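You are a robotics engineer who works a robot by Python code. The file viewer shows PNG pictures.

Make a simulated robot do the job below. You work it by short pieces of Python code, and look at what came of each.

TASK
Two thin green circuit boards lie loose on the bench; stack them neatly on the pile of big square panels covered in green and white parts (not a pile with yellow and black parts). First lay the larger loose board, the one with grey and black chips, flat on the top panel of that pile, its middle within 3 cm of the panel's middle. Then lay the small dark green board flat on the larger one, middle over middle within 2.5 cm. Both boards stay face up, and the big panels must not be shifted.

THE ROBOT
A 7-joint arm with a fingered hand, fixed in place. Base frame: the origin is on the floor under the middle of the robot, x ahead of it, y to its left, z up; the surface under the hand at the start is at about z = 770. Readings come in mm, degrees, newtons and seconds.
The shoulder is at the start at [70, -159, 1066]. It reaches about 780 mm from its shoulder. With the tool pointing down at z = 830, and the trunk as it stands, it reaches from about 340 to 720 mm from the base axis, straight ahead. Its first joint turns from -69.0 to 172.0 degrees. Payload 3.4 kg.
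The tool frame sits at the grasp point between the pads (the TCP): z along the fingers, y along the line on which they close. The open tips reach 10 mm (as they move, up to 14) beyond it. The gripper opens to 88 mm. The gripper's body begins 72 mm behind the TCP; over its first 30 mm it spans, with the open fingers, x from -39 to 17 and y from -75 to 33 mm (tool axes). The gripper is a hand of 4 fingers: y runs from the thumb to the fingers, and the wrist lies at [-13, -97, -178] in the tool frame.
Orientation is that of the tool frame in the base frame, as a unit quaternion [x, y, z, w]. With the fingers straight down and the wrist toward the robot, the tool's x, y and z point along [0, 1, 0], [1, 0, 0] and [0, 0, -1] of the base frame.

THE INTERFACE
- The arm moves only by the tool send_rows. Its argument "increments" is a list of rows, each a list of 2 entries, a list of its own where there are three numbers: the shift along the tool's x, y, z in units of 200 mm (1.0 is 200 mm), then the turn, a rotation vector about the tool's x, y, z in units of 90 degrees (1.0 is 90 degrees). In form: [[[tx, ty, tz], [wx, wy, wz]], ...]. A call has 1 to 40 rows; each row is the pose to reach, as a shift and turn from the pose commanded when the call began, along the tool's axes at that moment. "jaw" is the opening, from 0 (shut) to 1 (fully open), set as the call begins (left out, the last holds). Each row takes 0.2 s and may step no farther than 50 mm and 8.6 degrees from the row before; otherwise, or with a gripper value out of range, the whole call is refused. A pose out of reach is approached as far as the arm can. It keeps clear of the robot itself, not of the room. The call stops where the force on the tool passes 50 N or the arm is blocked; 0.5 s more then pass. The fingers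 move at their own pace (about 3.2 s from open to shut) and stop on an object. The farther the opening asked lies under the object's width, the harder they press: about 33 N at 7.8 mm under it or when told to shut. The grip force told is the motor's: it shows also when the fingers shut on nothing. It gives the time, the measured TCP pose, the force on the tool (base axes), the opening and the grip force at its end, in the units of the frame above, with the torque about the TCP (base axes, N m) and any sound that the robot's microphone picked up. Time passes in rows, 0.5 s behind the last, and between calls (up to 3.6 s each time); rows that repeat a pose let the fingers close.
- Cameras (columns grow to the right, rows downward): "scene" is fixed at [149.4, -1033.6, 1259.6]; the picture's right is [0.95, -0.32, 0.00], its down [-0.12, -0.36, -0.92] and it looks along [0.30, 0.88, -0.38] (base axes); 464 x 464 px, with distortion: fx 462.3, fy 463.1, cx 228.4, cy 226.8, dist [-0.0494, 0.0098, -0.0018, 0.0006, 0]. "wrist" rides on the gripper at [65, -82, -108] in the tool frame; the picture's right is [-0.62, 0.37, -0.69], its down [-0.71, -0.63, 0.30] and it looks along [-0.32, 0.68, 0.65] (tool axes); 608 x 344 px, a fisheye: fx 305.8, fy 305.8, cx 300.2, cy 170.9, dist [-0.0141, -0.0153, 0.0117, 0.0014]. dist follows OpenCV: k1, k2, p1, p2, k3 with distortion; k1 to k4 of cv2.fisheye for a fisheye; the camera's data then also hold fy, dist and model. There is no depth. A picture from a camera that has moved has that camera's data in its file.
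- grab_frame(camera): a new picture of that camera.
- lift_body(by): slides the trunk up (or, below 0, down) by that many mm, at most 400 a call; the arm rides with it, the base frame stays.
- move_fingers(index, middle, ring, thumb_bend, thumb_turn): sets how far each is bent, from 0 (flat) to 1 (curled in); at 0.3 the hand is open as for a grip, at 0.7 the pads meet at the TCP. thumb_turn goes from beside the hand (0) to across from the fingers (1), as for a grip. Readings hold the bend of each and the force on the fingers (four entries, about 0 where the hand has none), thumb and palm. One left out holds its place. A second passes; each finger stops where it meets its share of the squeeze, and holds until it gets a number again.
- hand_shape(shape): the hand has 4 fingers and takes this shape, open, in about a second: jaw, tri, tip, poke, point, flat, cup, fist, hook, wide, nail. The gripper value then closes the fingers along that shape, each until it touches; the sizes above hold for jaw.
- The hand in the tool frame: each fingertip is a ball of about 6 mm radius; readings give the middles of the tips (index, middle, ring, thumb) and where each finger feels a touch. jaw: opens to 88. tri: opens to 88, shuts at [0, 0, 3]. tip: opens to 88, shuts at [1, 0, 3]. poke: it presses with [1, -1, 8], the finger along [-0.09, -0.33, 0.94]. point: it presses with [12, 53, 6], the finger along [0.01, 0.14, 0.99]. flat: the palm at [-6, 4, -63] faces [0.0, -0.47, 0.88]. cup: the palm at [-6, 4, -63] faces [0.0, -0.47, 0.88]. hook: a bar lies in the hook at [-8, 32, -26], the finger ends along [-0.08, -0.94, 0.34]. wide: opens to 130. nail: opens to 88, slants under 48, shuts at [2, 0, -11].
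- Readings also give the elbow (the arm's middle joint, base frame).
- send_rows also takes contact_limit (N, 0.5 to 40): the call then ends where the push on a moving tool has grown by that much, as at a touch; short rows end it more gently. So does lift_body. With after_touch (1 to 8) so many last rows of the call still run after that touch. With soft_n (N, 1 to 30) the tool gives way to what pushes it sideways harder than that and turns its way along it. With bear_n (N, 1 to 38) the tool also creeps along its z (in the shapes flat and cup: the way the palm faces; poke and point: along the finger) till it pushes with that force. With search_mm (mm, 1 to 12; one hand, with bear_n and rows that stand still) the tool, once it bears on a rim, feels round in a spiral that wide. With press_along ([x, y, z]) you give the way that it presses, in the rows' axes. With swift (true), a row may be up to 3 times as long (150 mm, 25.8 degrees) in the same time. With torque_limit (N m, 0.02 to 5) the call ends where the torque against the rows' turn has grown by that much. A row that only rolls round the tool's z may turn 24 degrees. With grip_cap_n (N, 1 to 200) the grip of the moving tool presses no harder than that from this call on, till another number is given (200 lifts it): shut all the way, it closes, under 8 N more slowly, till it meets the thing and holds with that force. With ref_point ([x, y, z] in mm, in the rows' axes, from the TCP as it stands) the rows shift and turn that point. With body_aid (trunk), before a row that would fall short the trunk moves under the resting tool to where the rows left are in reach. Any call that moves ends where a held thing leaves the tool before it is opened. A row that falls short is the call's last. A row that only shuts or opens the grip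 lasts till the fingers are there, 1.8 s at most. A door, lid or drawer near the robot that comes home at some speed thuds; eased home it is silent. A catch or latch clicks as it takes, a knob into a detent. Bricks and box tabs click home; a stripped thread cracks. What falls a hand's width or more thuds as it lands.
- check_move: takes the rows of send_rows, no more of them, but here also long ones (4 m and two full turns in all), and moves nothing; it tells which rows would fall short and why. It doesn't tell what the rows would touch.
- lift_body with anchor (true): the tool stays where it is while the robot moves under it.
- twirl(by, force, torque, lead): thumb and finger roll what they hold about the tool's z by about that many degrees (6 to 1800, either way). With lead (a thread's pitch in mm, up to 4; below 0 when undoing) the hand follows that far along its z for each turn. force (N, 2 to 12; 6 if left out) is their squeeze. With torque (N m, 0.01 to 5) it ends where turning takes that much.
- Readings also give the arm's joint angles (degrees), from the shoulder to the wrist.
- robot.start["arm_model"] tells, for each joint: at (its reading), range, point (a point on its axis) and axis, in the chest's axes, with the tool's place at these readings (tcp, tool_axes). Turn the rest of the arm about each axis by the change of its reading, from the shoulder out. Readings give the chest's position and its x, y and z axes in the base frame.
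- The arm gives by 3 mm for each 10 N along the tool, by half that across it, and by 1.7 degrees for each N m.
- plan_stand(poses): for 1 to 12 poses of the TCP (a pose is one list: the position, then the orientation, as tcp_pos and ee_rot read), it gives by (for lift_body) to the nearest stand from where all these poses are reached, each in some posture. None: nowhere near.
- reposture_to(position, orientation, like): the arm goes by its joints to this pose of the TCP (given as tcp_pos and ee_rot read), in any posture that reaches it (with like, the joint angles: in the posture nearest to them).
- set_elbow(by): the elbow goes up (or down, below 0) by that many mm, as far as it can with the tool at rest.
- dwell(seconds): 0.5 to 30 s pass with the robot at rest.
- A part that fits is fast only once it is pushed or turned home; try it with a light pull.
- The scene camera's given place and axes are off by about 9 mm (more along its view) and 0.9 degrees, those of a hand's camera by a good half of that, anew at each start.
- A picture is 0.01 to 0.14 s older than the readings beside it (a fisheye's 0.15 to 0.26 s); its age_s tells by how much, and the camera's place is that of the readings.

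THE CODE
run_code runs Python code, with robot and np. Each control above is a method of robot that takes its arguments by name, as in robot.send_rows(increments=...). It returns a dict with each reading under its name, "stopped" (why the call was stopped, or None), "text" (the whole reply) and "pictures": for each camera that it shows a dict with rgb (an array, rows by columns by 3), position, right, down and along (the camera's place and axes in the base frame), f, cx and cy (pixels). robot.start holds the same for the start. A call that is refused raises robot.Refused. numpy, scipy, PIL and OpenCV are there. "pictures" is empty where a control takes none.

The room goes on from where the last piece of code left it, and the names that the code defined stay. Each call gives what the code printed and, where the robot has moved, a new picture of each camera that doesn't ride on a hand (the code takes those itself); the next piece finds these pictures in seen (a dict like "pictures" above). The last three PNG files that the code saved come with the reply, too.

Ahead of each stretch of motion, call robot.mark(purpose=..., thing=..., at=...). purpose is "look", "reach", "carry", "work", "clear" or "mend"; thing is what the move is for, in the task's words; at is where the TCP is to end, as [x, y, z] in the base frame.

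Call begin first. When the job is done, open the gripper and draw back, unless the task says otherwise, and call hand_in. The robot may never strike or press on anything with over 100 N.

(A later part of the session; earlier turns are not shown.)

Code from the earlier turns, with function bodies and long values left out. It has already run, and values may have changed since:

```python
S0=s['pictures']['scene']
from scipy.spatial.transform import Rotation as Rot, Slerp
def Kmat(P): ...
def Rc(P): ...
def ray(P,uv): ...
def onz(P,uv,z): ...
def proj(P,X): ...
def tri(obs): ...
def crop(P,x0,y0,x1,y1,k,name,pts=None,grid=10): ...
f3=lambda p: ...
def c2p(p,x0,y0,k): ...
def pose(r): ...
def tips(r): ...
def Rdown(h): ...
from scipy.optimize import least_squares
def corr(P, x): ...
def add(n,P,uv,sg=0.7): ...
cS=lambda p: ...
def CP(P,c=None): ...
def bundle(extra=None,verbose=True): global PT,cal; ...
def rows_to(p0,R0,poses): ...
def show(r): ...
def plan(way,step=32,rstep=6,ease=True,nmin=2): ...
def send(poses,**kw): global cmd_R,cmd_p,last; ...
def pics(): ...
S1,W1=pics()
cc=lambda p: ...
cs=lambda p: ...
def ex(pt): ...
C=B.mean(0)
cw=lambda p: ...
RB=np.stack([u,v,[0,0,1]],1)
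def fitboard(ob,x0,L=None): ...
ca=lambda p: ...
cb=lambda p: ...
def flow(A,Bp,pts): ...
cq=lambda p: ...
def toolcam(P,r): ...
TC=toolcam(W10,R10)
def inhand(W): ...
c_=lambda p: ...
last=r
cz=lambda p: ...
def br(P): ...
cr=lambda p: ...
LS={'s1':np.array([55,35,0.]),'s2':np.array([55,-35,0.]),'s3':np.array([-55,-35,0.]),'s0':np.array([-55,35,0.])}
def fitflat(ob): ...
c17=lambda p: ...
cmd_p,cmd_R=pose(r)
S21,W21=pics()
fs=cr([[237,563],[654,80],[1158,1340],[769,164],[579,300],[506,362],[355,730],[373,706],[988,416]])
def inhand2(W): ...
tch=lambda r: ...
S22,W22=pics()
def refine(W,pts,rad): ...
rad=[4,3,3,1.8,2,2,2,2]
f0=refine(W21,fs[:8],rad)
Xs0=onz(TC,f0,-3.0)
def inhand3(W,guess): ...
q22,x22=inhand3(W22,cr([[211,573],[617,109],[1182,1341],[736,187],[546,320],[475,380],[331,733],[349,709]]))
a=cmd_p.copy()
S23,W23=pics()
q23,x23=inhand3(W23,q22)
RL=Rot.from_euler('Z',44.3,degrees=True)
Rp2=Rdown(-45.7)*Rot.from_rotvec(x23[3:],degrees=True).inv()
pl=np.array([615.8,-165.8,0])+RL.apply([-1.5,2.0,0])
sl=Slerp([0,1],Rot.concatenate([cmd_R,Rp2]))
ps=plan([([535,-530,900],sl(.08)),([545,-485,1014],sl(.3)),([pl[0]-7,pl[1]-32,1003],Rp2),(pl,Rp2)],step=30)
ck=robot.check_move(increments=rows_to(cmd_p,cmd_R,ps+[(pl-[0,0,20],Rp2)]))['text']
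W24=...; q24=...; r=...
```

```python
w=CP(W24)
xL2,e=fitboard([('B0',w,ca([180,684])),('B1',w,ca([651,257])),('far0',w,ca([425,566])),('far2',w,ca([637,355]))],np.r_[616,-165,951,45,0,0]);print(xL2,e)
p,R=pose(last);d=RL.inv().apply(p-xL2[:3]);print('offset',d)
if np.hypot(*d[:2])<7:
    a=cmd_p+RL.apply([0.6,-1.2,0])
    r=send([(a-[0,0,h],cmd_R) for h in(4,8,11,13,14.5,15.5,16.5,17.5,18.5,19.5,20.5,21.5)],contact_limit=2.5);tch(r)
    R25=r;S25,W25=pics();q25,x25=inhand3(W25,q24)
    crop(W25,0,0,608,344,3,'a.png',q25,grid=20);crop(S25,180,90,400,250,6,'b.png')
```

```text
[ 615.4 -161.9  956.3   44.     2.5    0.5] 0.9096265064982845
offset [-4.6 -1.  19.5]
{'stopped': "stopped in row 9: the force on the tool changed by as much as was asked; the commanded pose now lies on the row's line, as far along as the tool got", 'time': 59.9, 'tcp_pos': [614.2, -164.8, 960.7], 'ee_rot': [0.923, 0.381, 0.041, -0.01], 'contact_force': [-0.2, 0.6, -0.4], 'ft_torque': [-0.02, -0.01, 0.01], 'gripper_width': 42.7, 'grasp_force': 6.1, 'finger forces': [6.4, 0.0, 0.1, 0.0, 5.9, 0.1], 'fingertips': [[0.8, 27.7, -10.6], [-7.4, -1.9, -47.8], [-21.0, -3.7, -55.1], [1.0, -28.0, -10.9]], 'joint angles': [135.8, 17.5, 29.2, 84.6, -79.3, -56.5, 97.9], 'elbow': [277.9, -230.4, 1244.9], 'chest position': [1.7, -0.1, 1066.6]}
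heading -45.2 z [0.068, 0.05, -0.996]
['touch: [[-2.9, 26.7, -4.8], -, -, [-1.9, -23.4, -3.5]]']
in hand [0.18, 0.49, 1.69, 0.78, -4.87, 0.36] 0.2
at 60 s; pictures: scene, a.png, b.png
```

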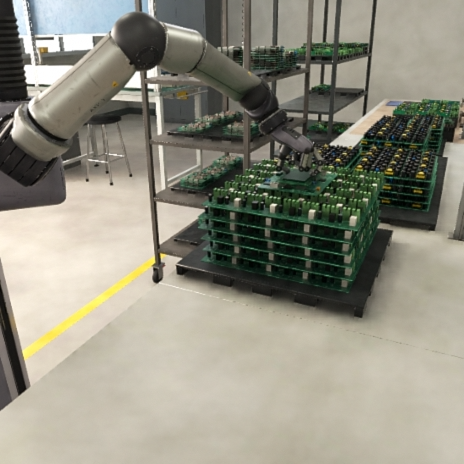

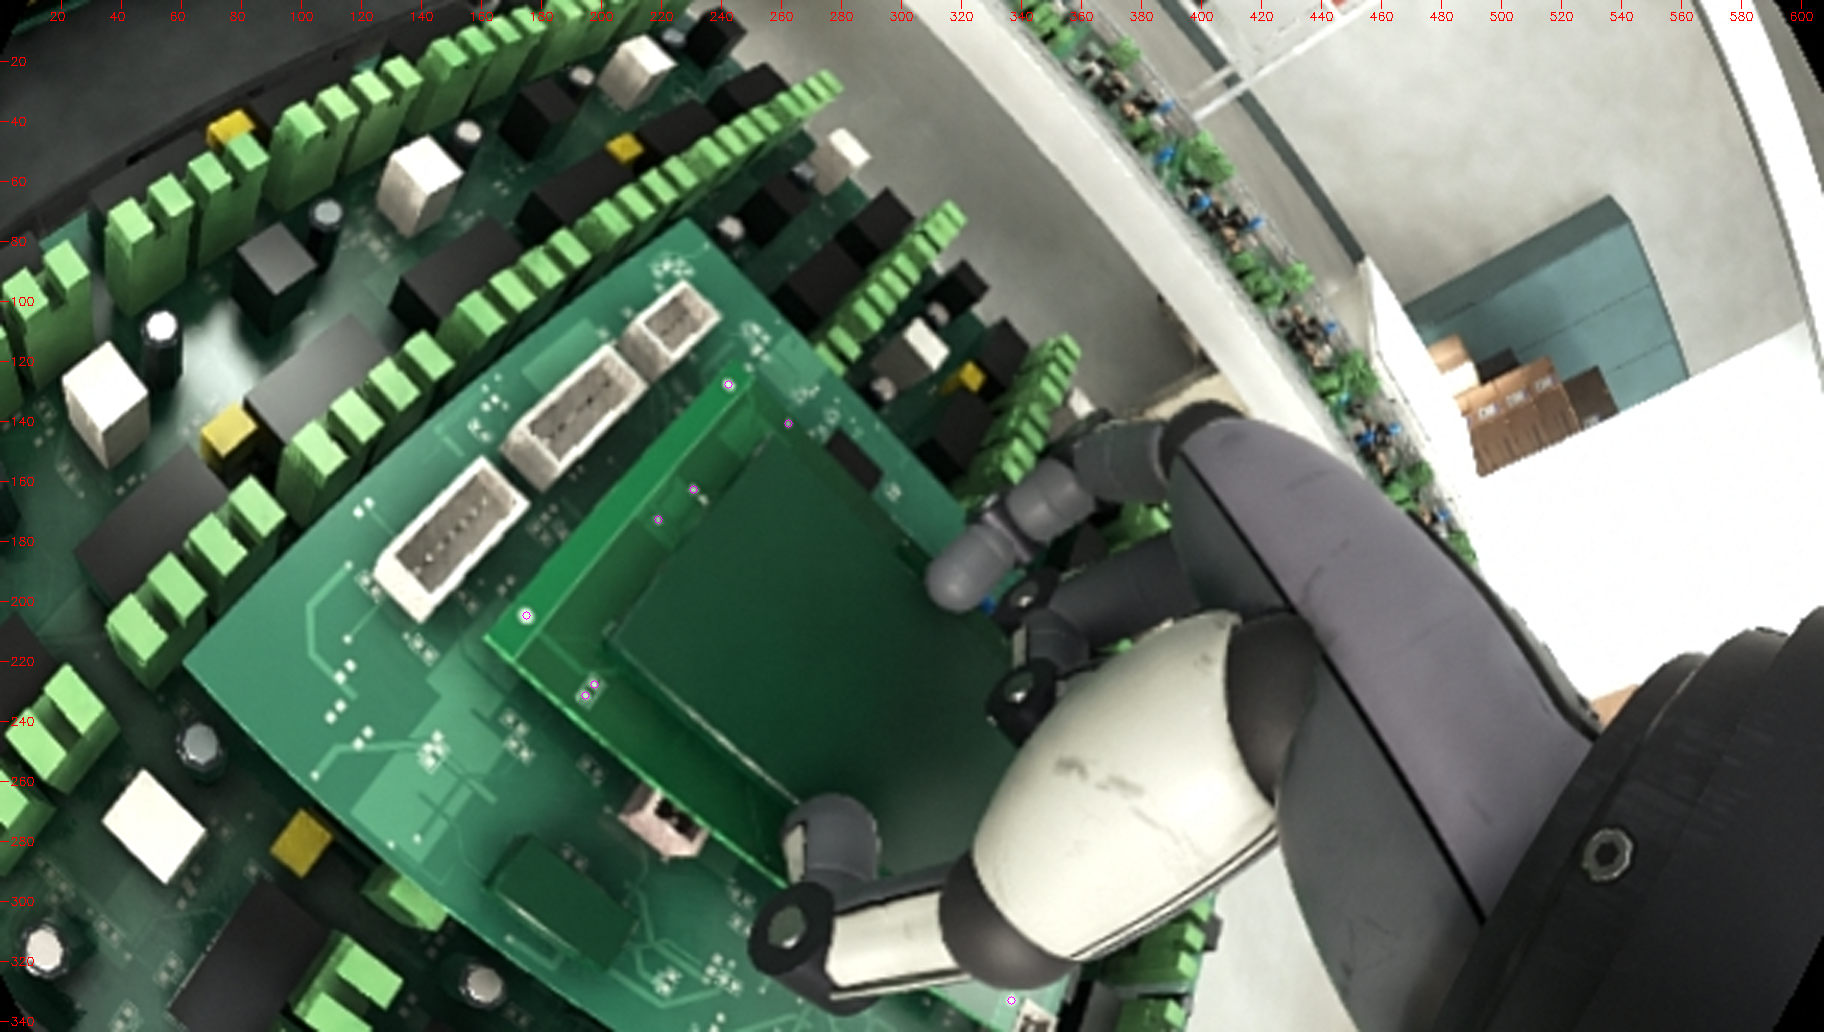

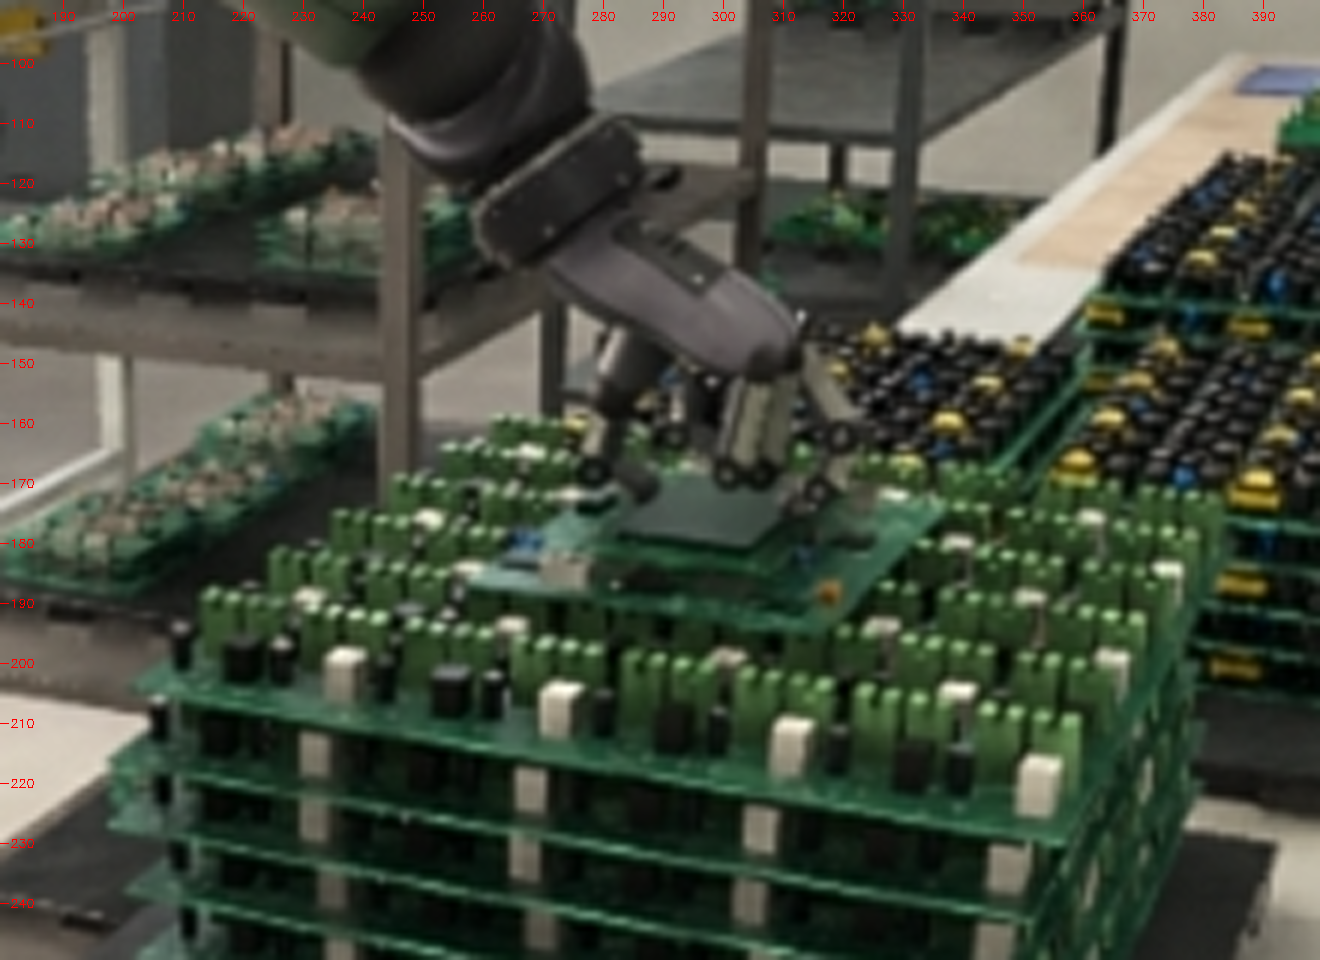

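```python
a=cmd_p.copy();end=np.array([560.,-175,1095]);Re=Rdown(-40)
robot.mark(purpose='clear',thing='small dark green board',at=list(end))
sl=Slerp([0,1],Rot.concatenate([cmd_R,Re]));b=a+[0,0,24]
ps=[(a+[0,0,h],cmd_R) for h in(0.3,2.2,5.5,12,24)]+[(np.r_[b[:2]+(end-b)[:2]*s**1.5,b[2]+(end-b)[2]*s],sl(s)) for s in(.18,.42,.66,.85,.96,1)]
r=send(ps,jaw=1.0);tch(r)
R26=r;S26,W26=pics()
crop(W26,0,0,608,344,3,'a.png',grid=20);crop(S26,165,140,405,325,6,'b.png')
```

```text
{'stopped': None, 'time': 64.2, 'tcp_pos': [561.0, -175.5, 1093.4], 'ee_rot': [0.907, 0.422, 0.001, 0.001], 'contact_force': [0.6, -0.1, 0.7], 'ft_torque': [0.0, 0.02, -0.02], 'gripper_width': 82.5, 'grasp_force': 0.0, 'finger forces': [0.1, 0.0, 0.0, 0.0, 0.1, 0.1], 'fingertips': [[1.2, 50.0, 3.0], [-6.9, -2.6, -40.1], [-21.3, -5.2, -46.7], [1.2, -50.4, 1.0]], 'joint angles': [152.2, 22.5, 33.6, 86.0, -69.8, -71.1, 78.2], 'elbow': [212.5, -251.1, 1291.8], 'chest position': [1.6, -0.1, 1066.9]}
heading -40.1 z [0.003, -0.001, -1.0]
[]
at 64 s; pictures: scene, a.png, b.png
```

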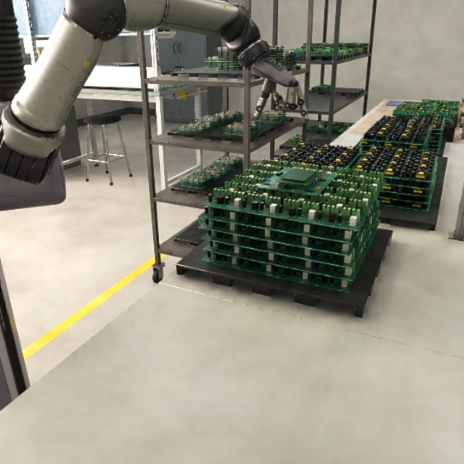

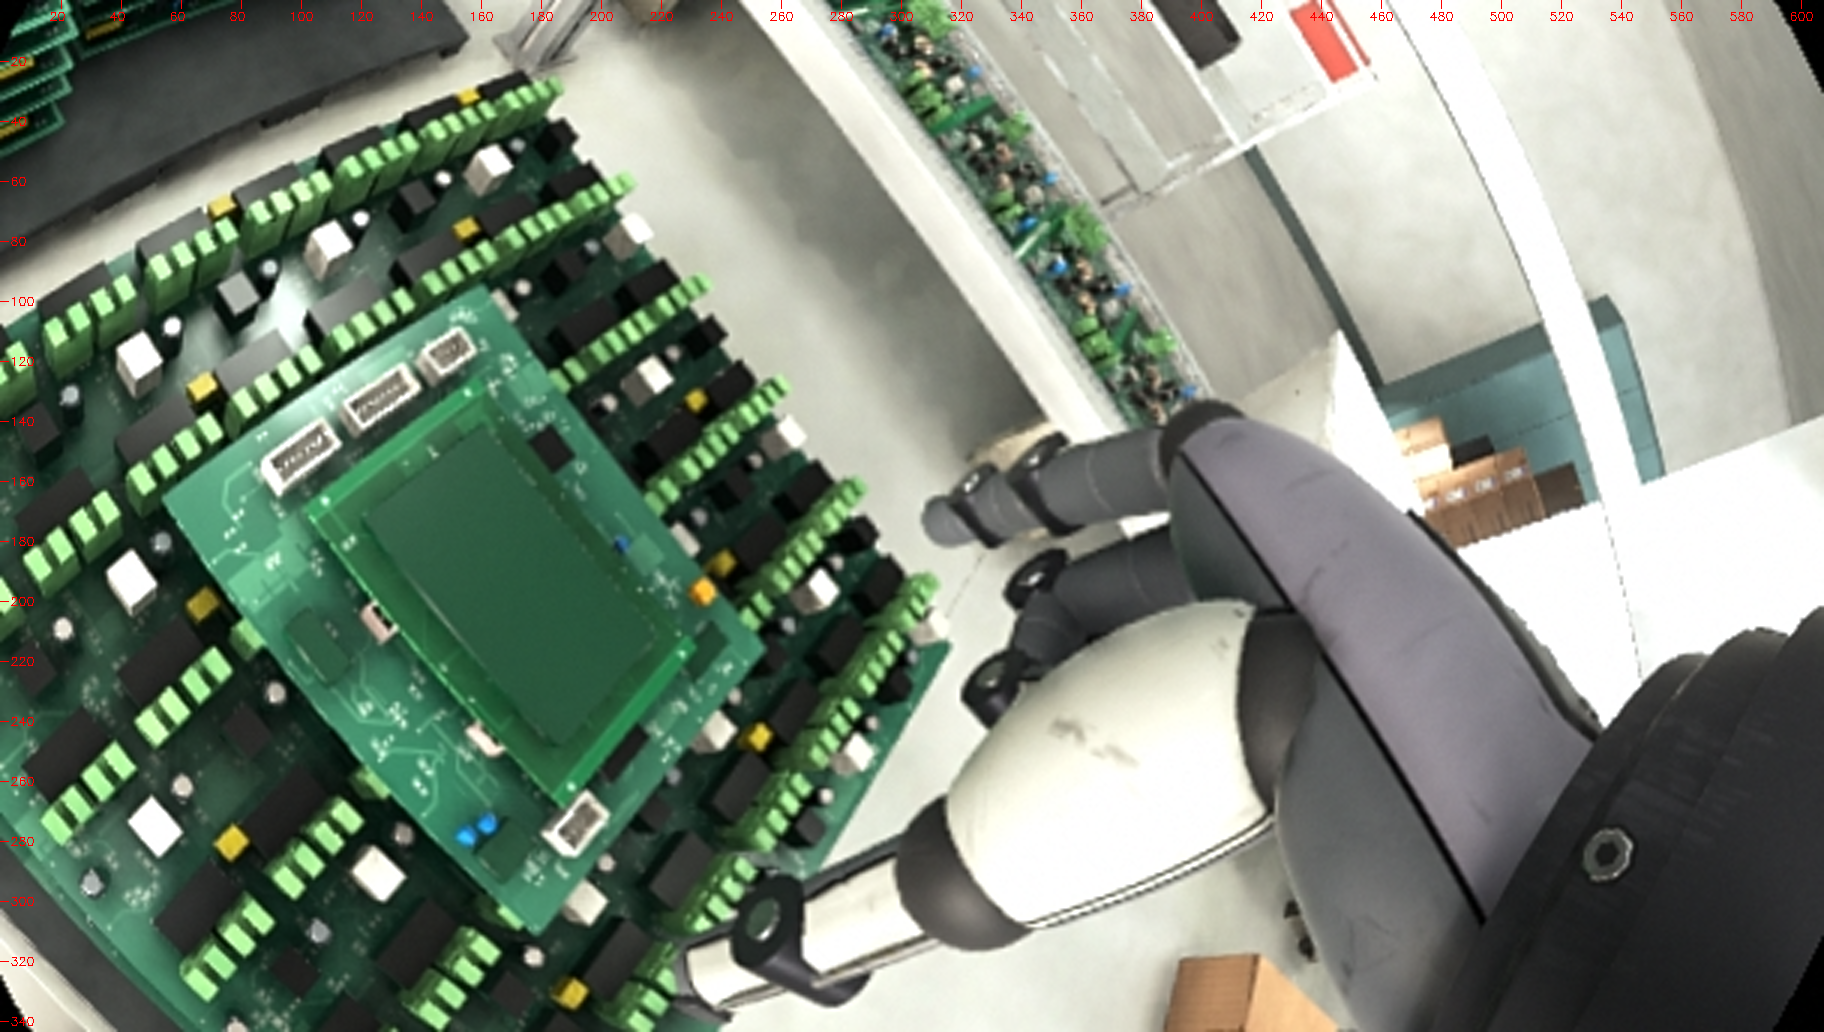

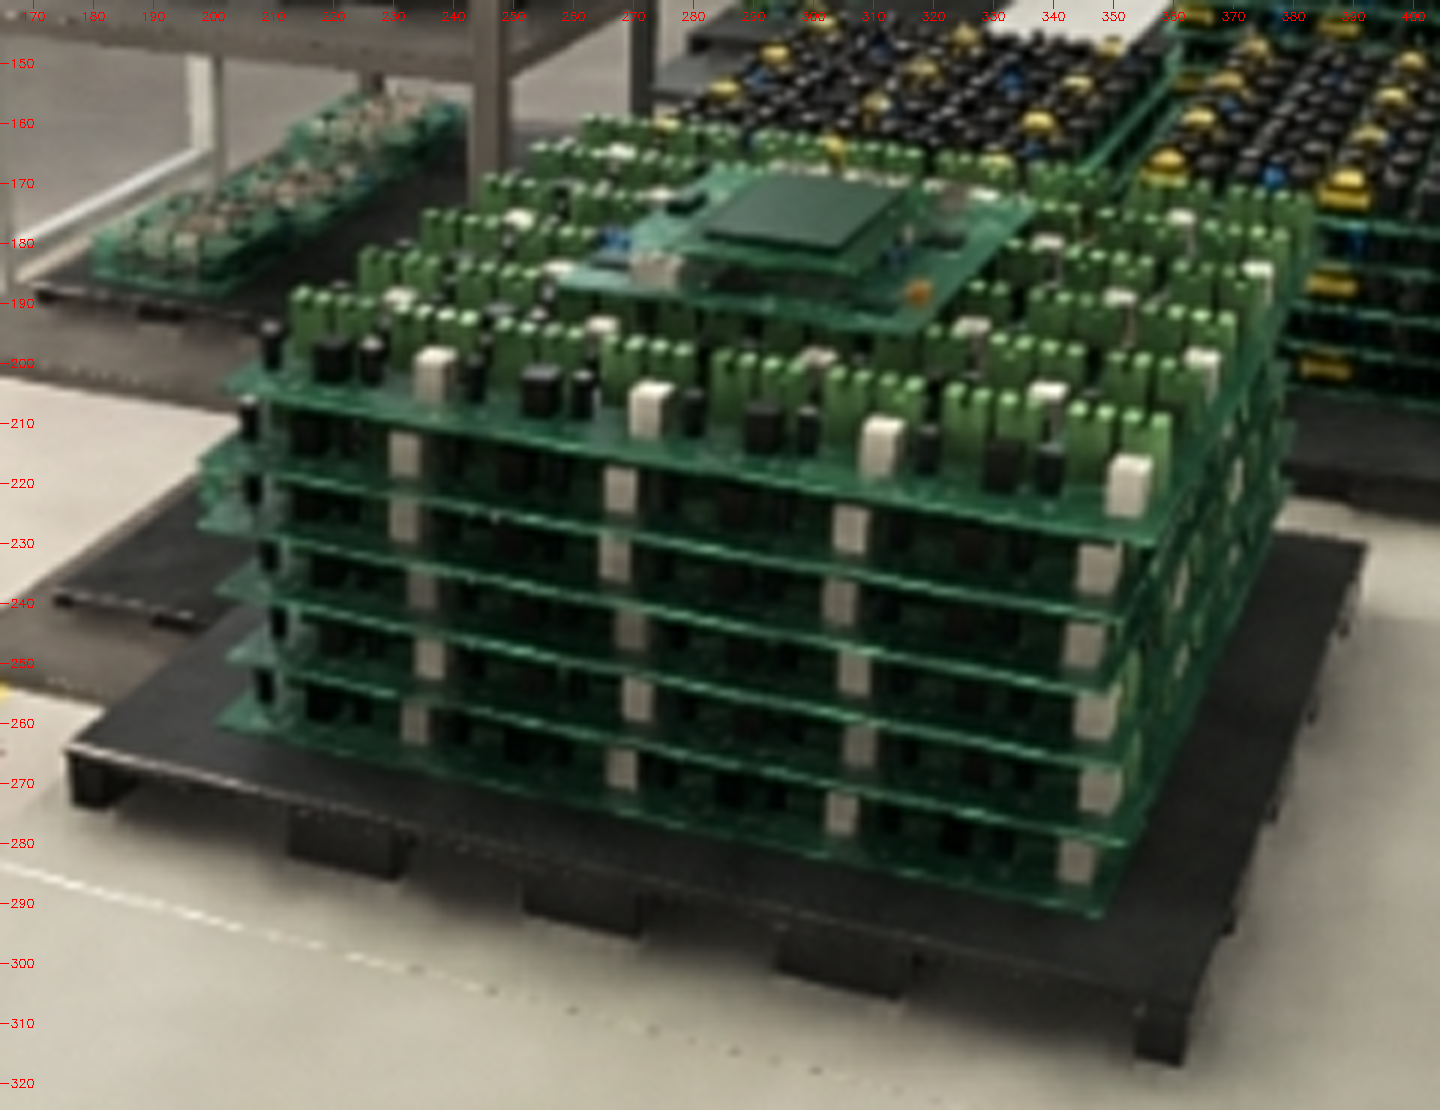

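```python
w=CP(W26)
xl,e1=fitboard([('B0',w,ca([162,494])),('B1',w,ca([481,284])),('B2',w,ca([766,649])),('B3',w,ca([534,934]))],np.r_[616,-165,951,45,0,0])
xs,e2=fitboard([('s1',w,ca([304,511])),('s2',w,ca([472,378])),('s3',w,ca([698,648])),('s0',w,ca([564,809]))],np.r_[616,-165,962,45,0,0],LS)
print(xl,e1,xs,e2)
E=onz(w,ca([[949,643],[820,868],[10,326],[130,258],[70,912],[170,1020],[690,270]]),926.2)
print('panel edge points rel. large board',RL.inv().apply(E-xl[:3])[:,:2])
print('panel shift px',np.abs(flow(S0,S26,cS([[436,370],[652,405],[884,445],[1131,480],[405,460],[850,540],[1095,570],[1090,715],[620,770],[1075,860],[1205,365],[1160,1040]]))).max())
```

```text
[ 614.  -163.   950.3   43.7    0.6    0.8] 0.2124805517050845 [ 611.3 -166.1  960.7   45.1    0.7   -0.4] 0.6860429957524445
panel edge points rel. large board [[-159.3 -161.4]
 [-162.9  -31.7]
 [ 163.5   75. ]
 [ 161.4   27.8]
 [  18.4  161.1]
 [ -21.1  162.1]
 [  45.6 -173.4]]
panel shift px 0.033081055
at 64 s; pictures: none, as the robot has not moved
```

Request:
hand_in()

```text
Handed in.
```

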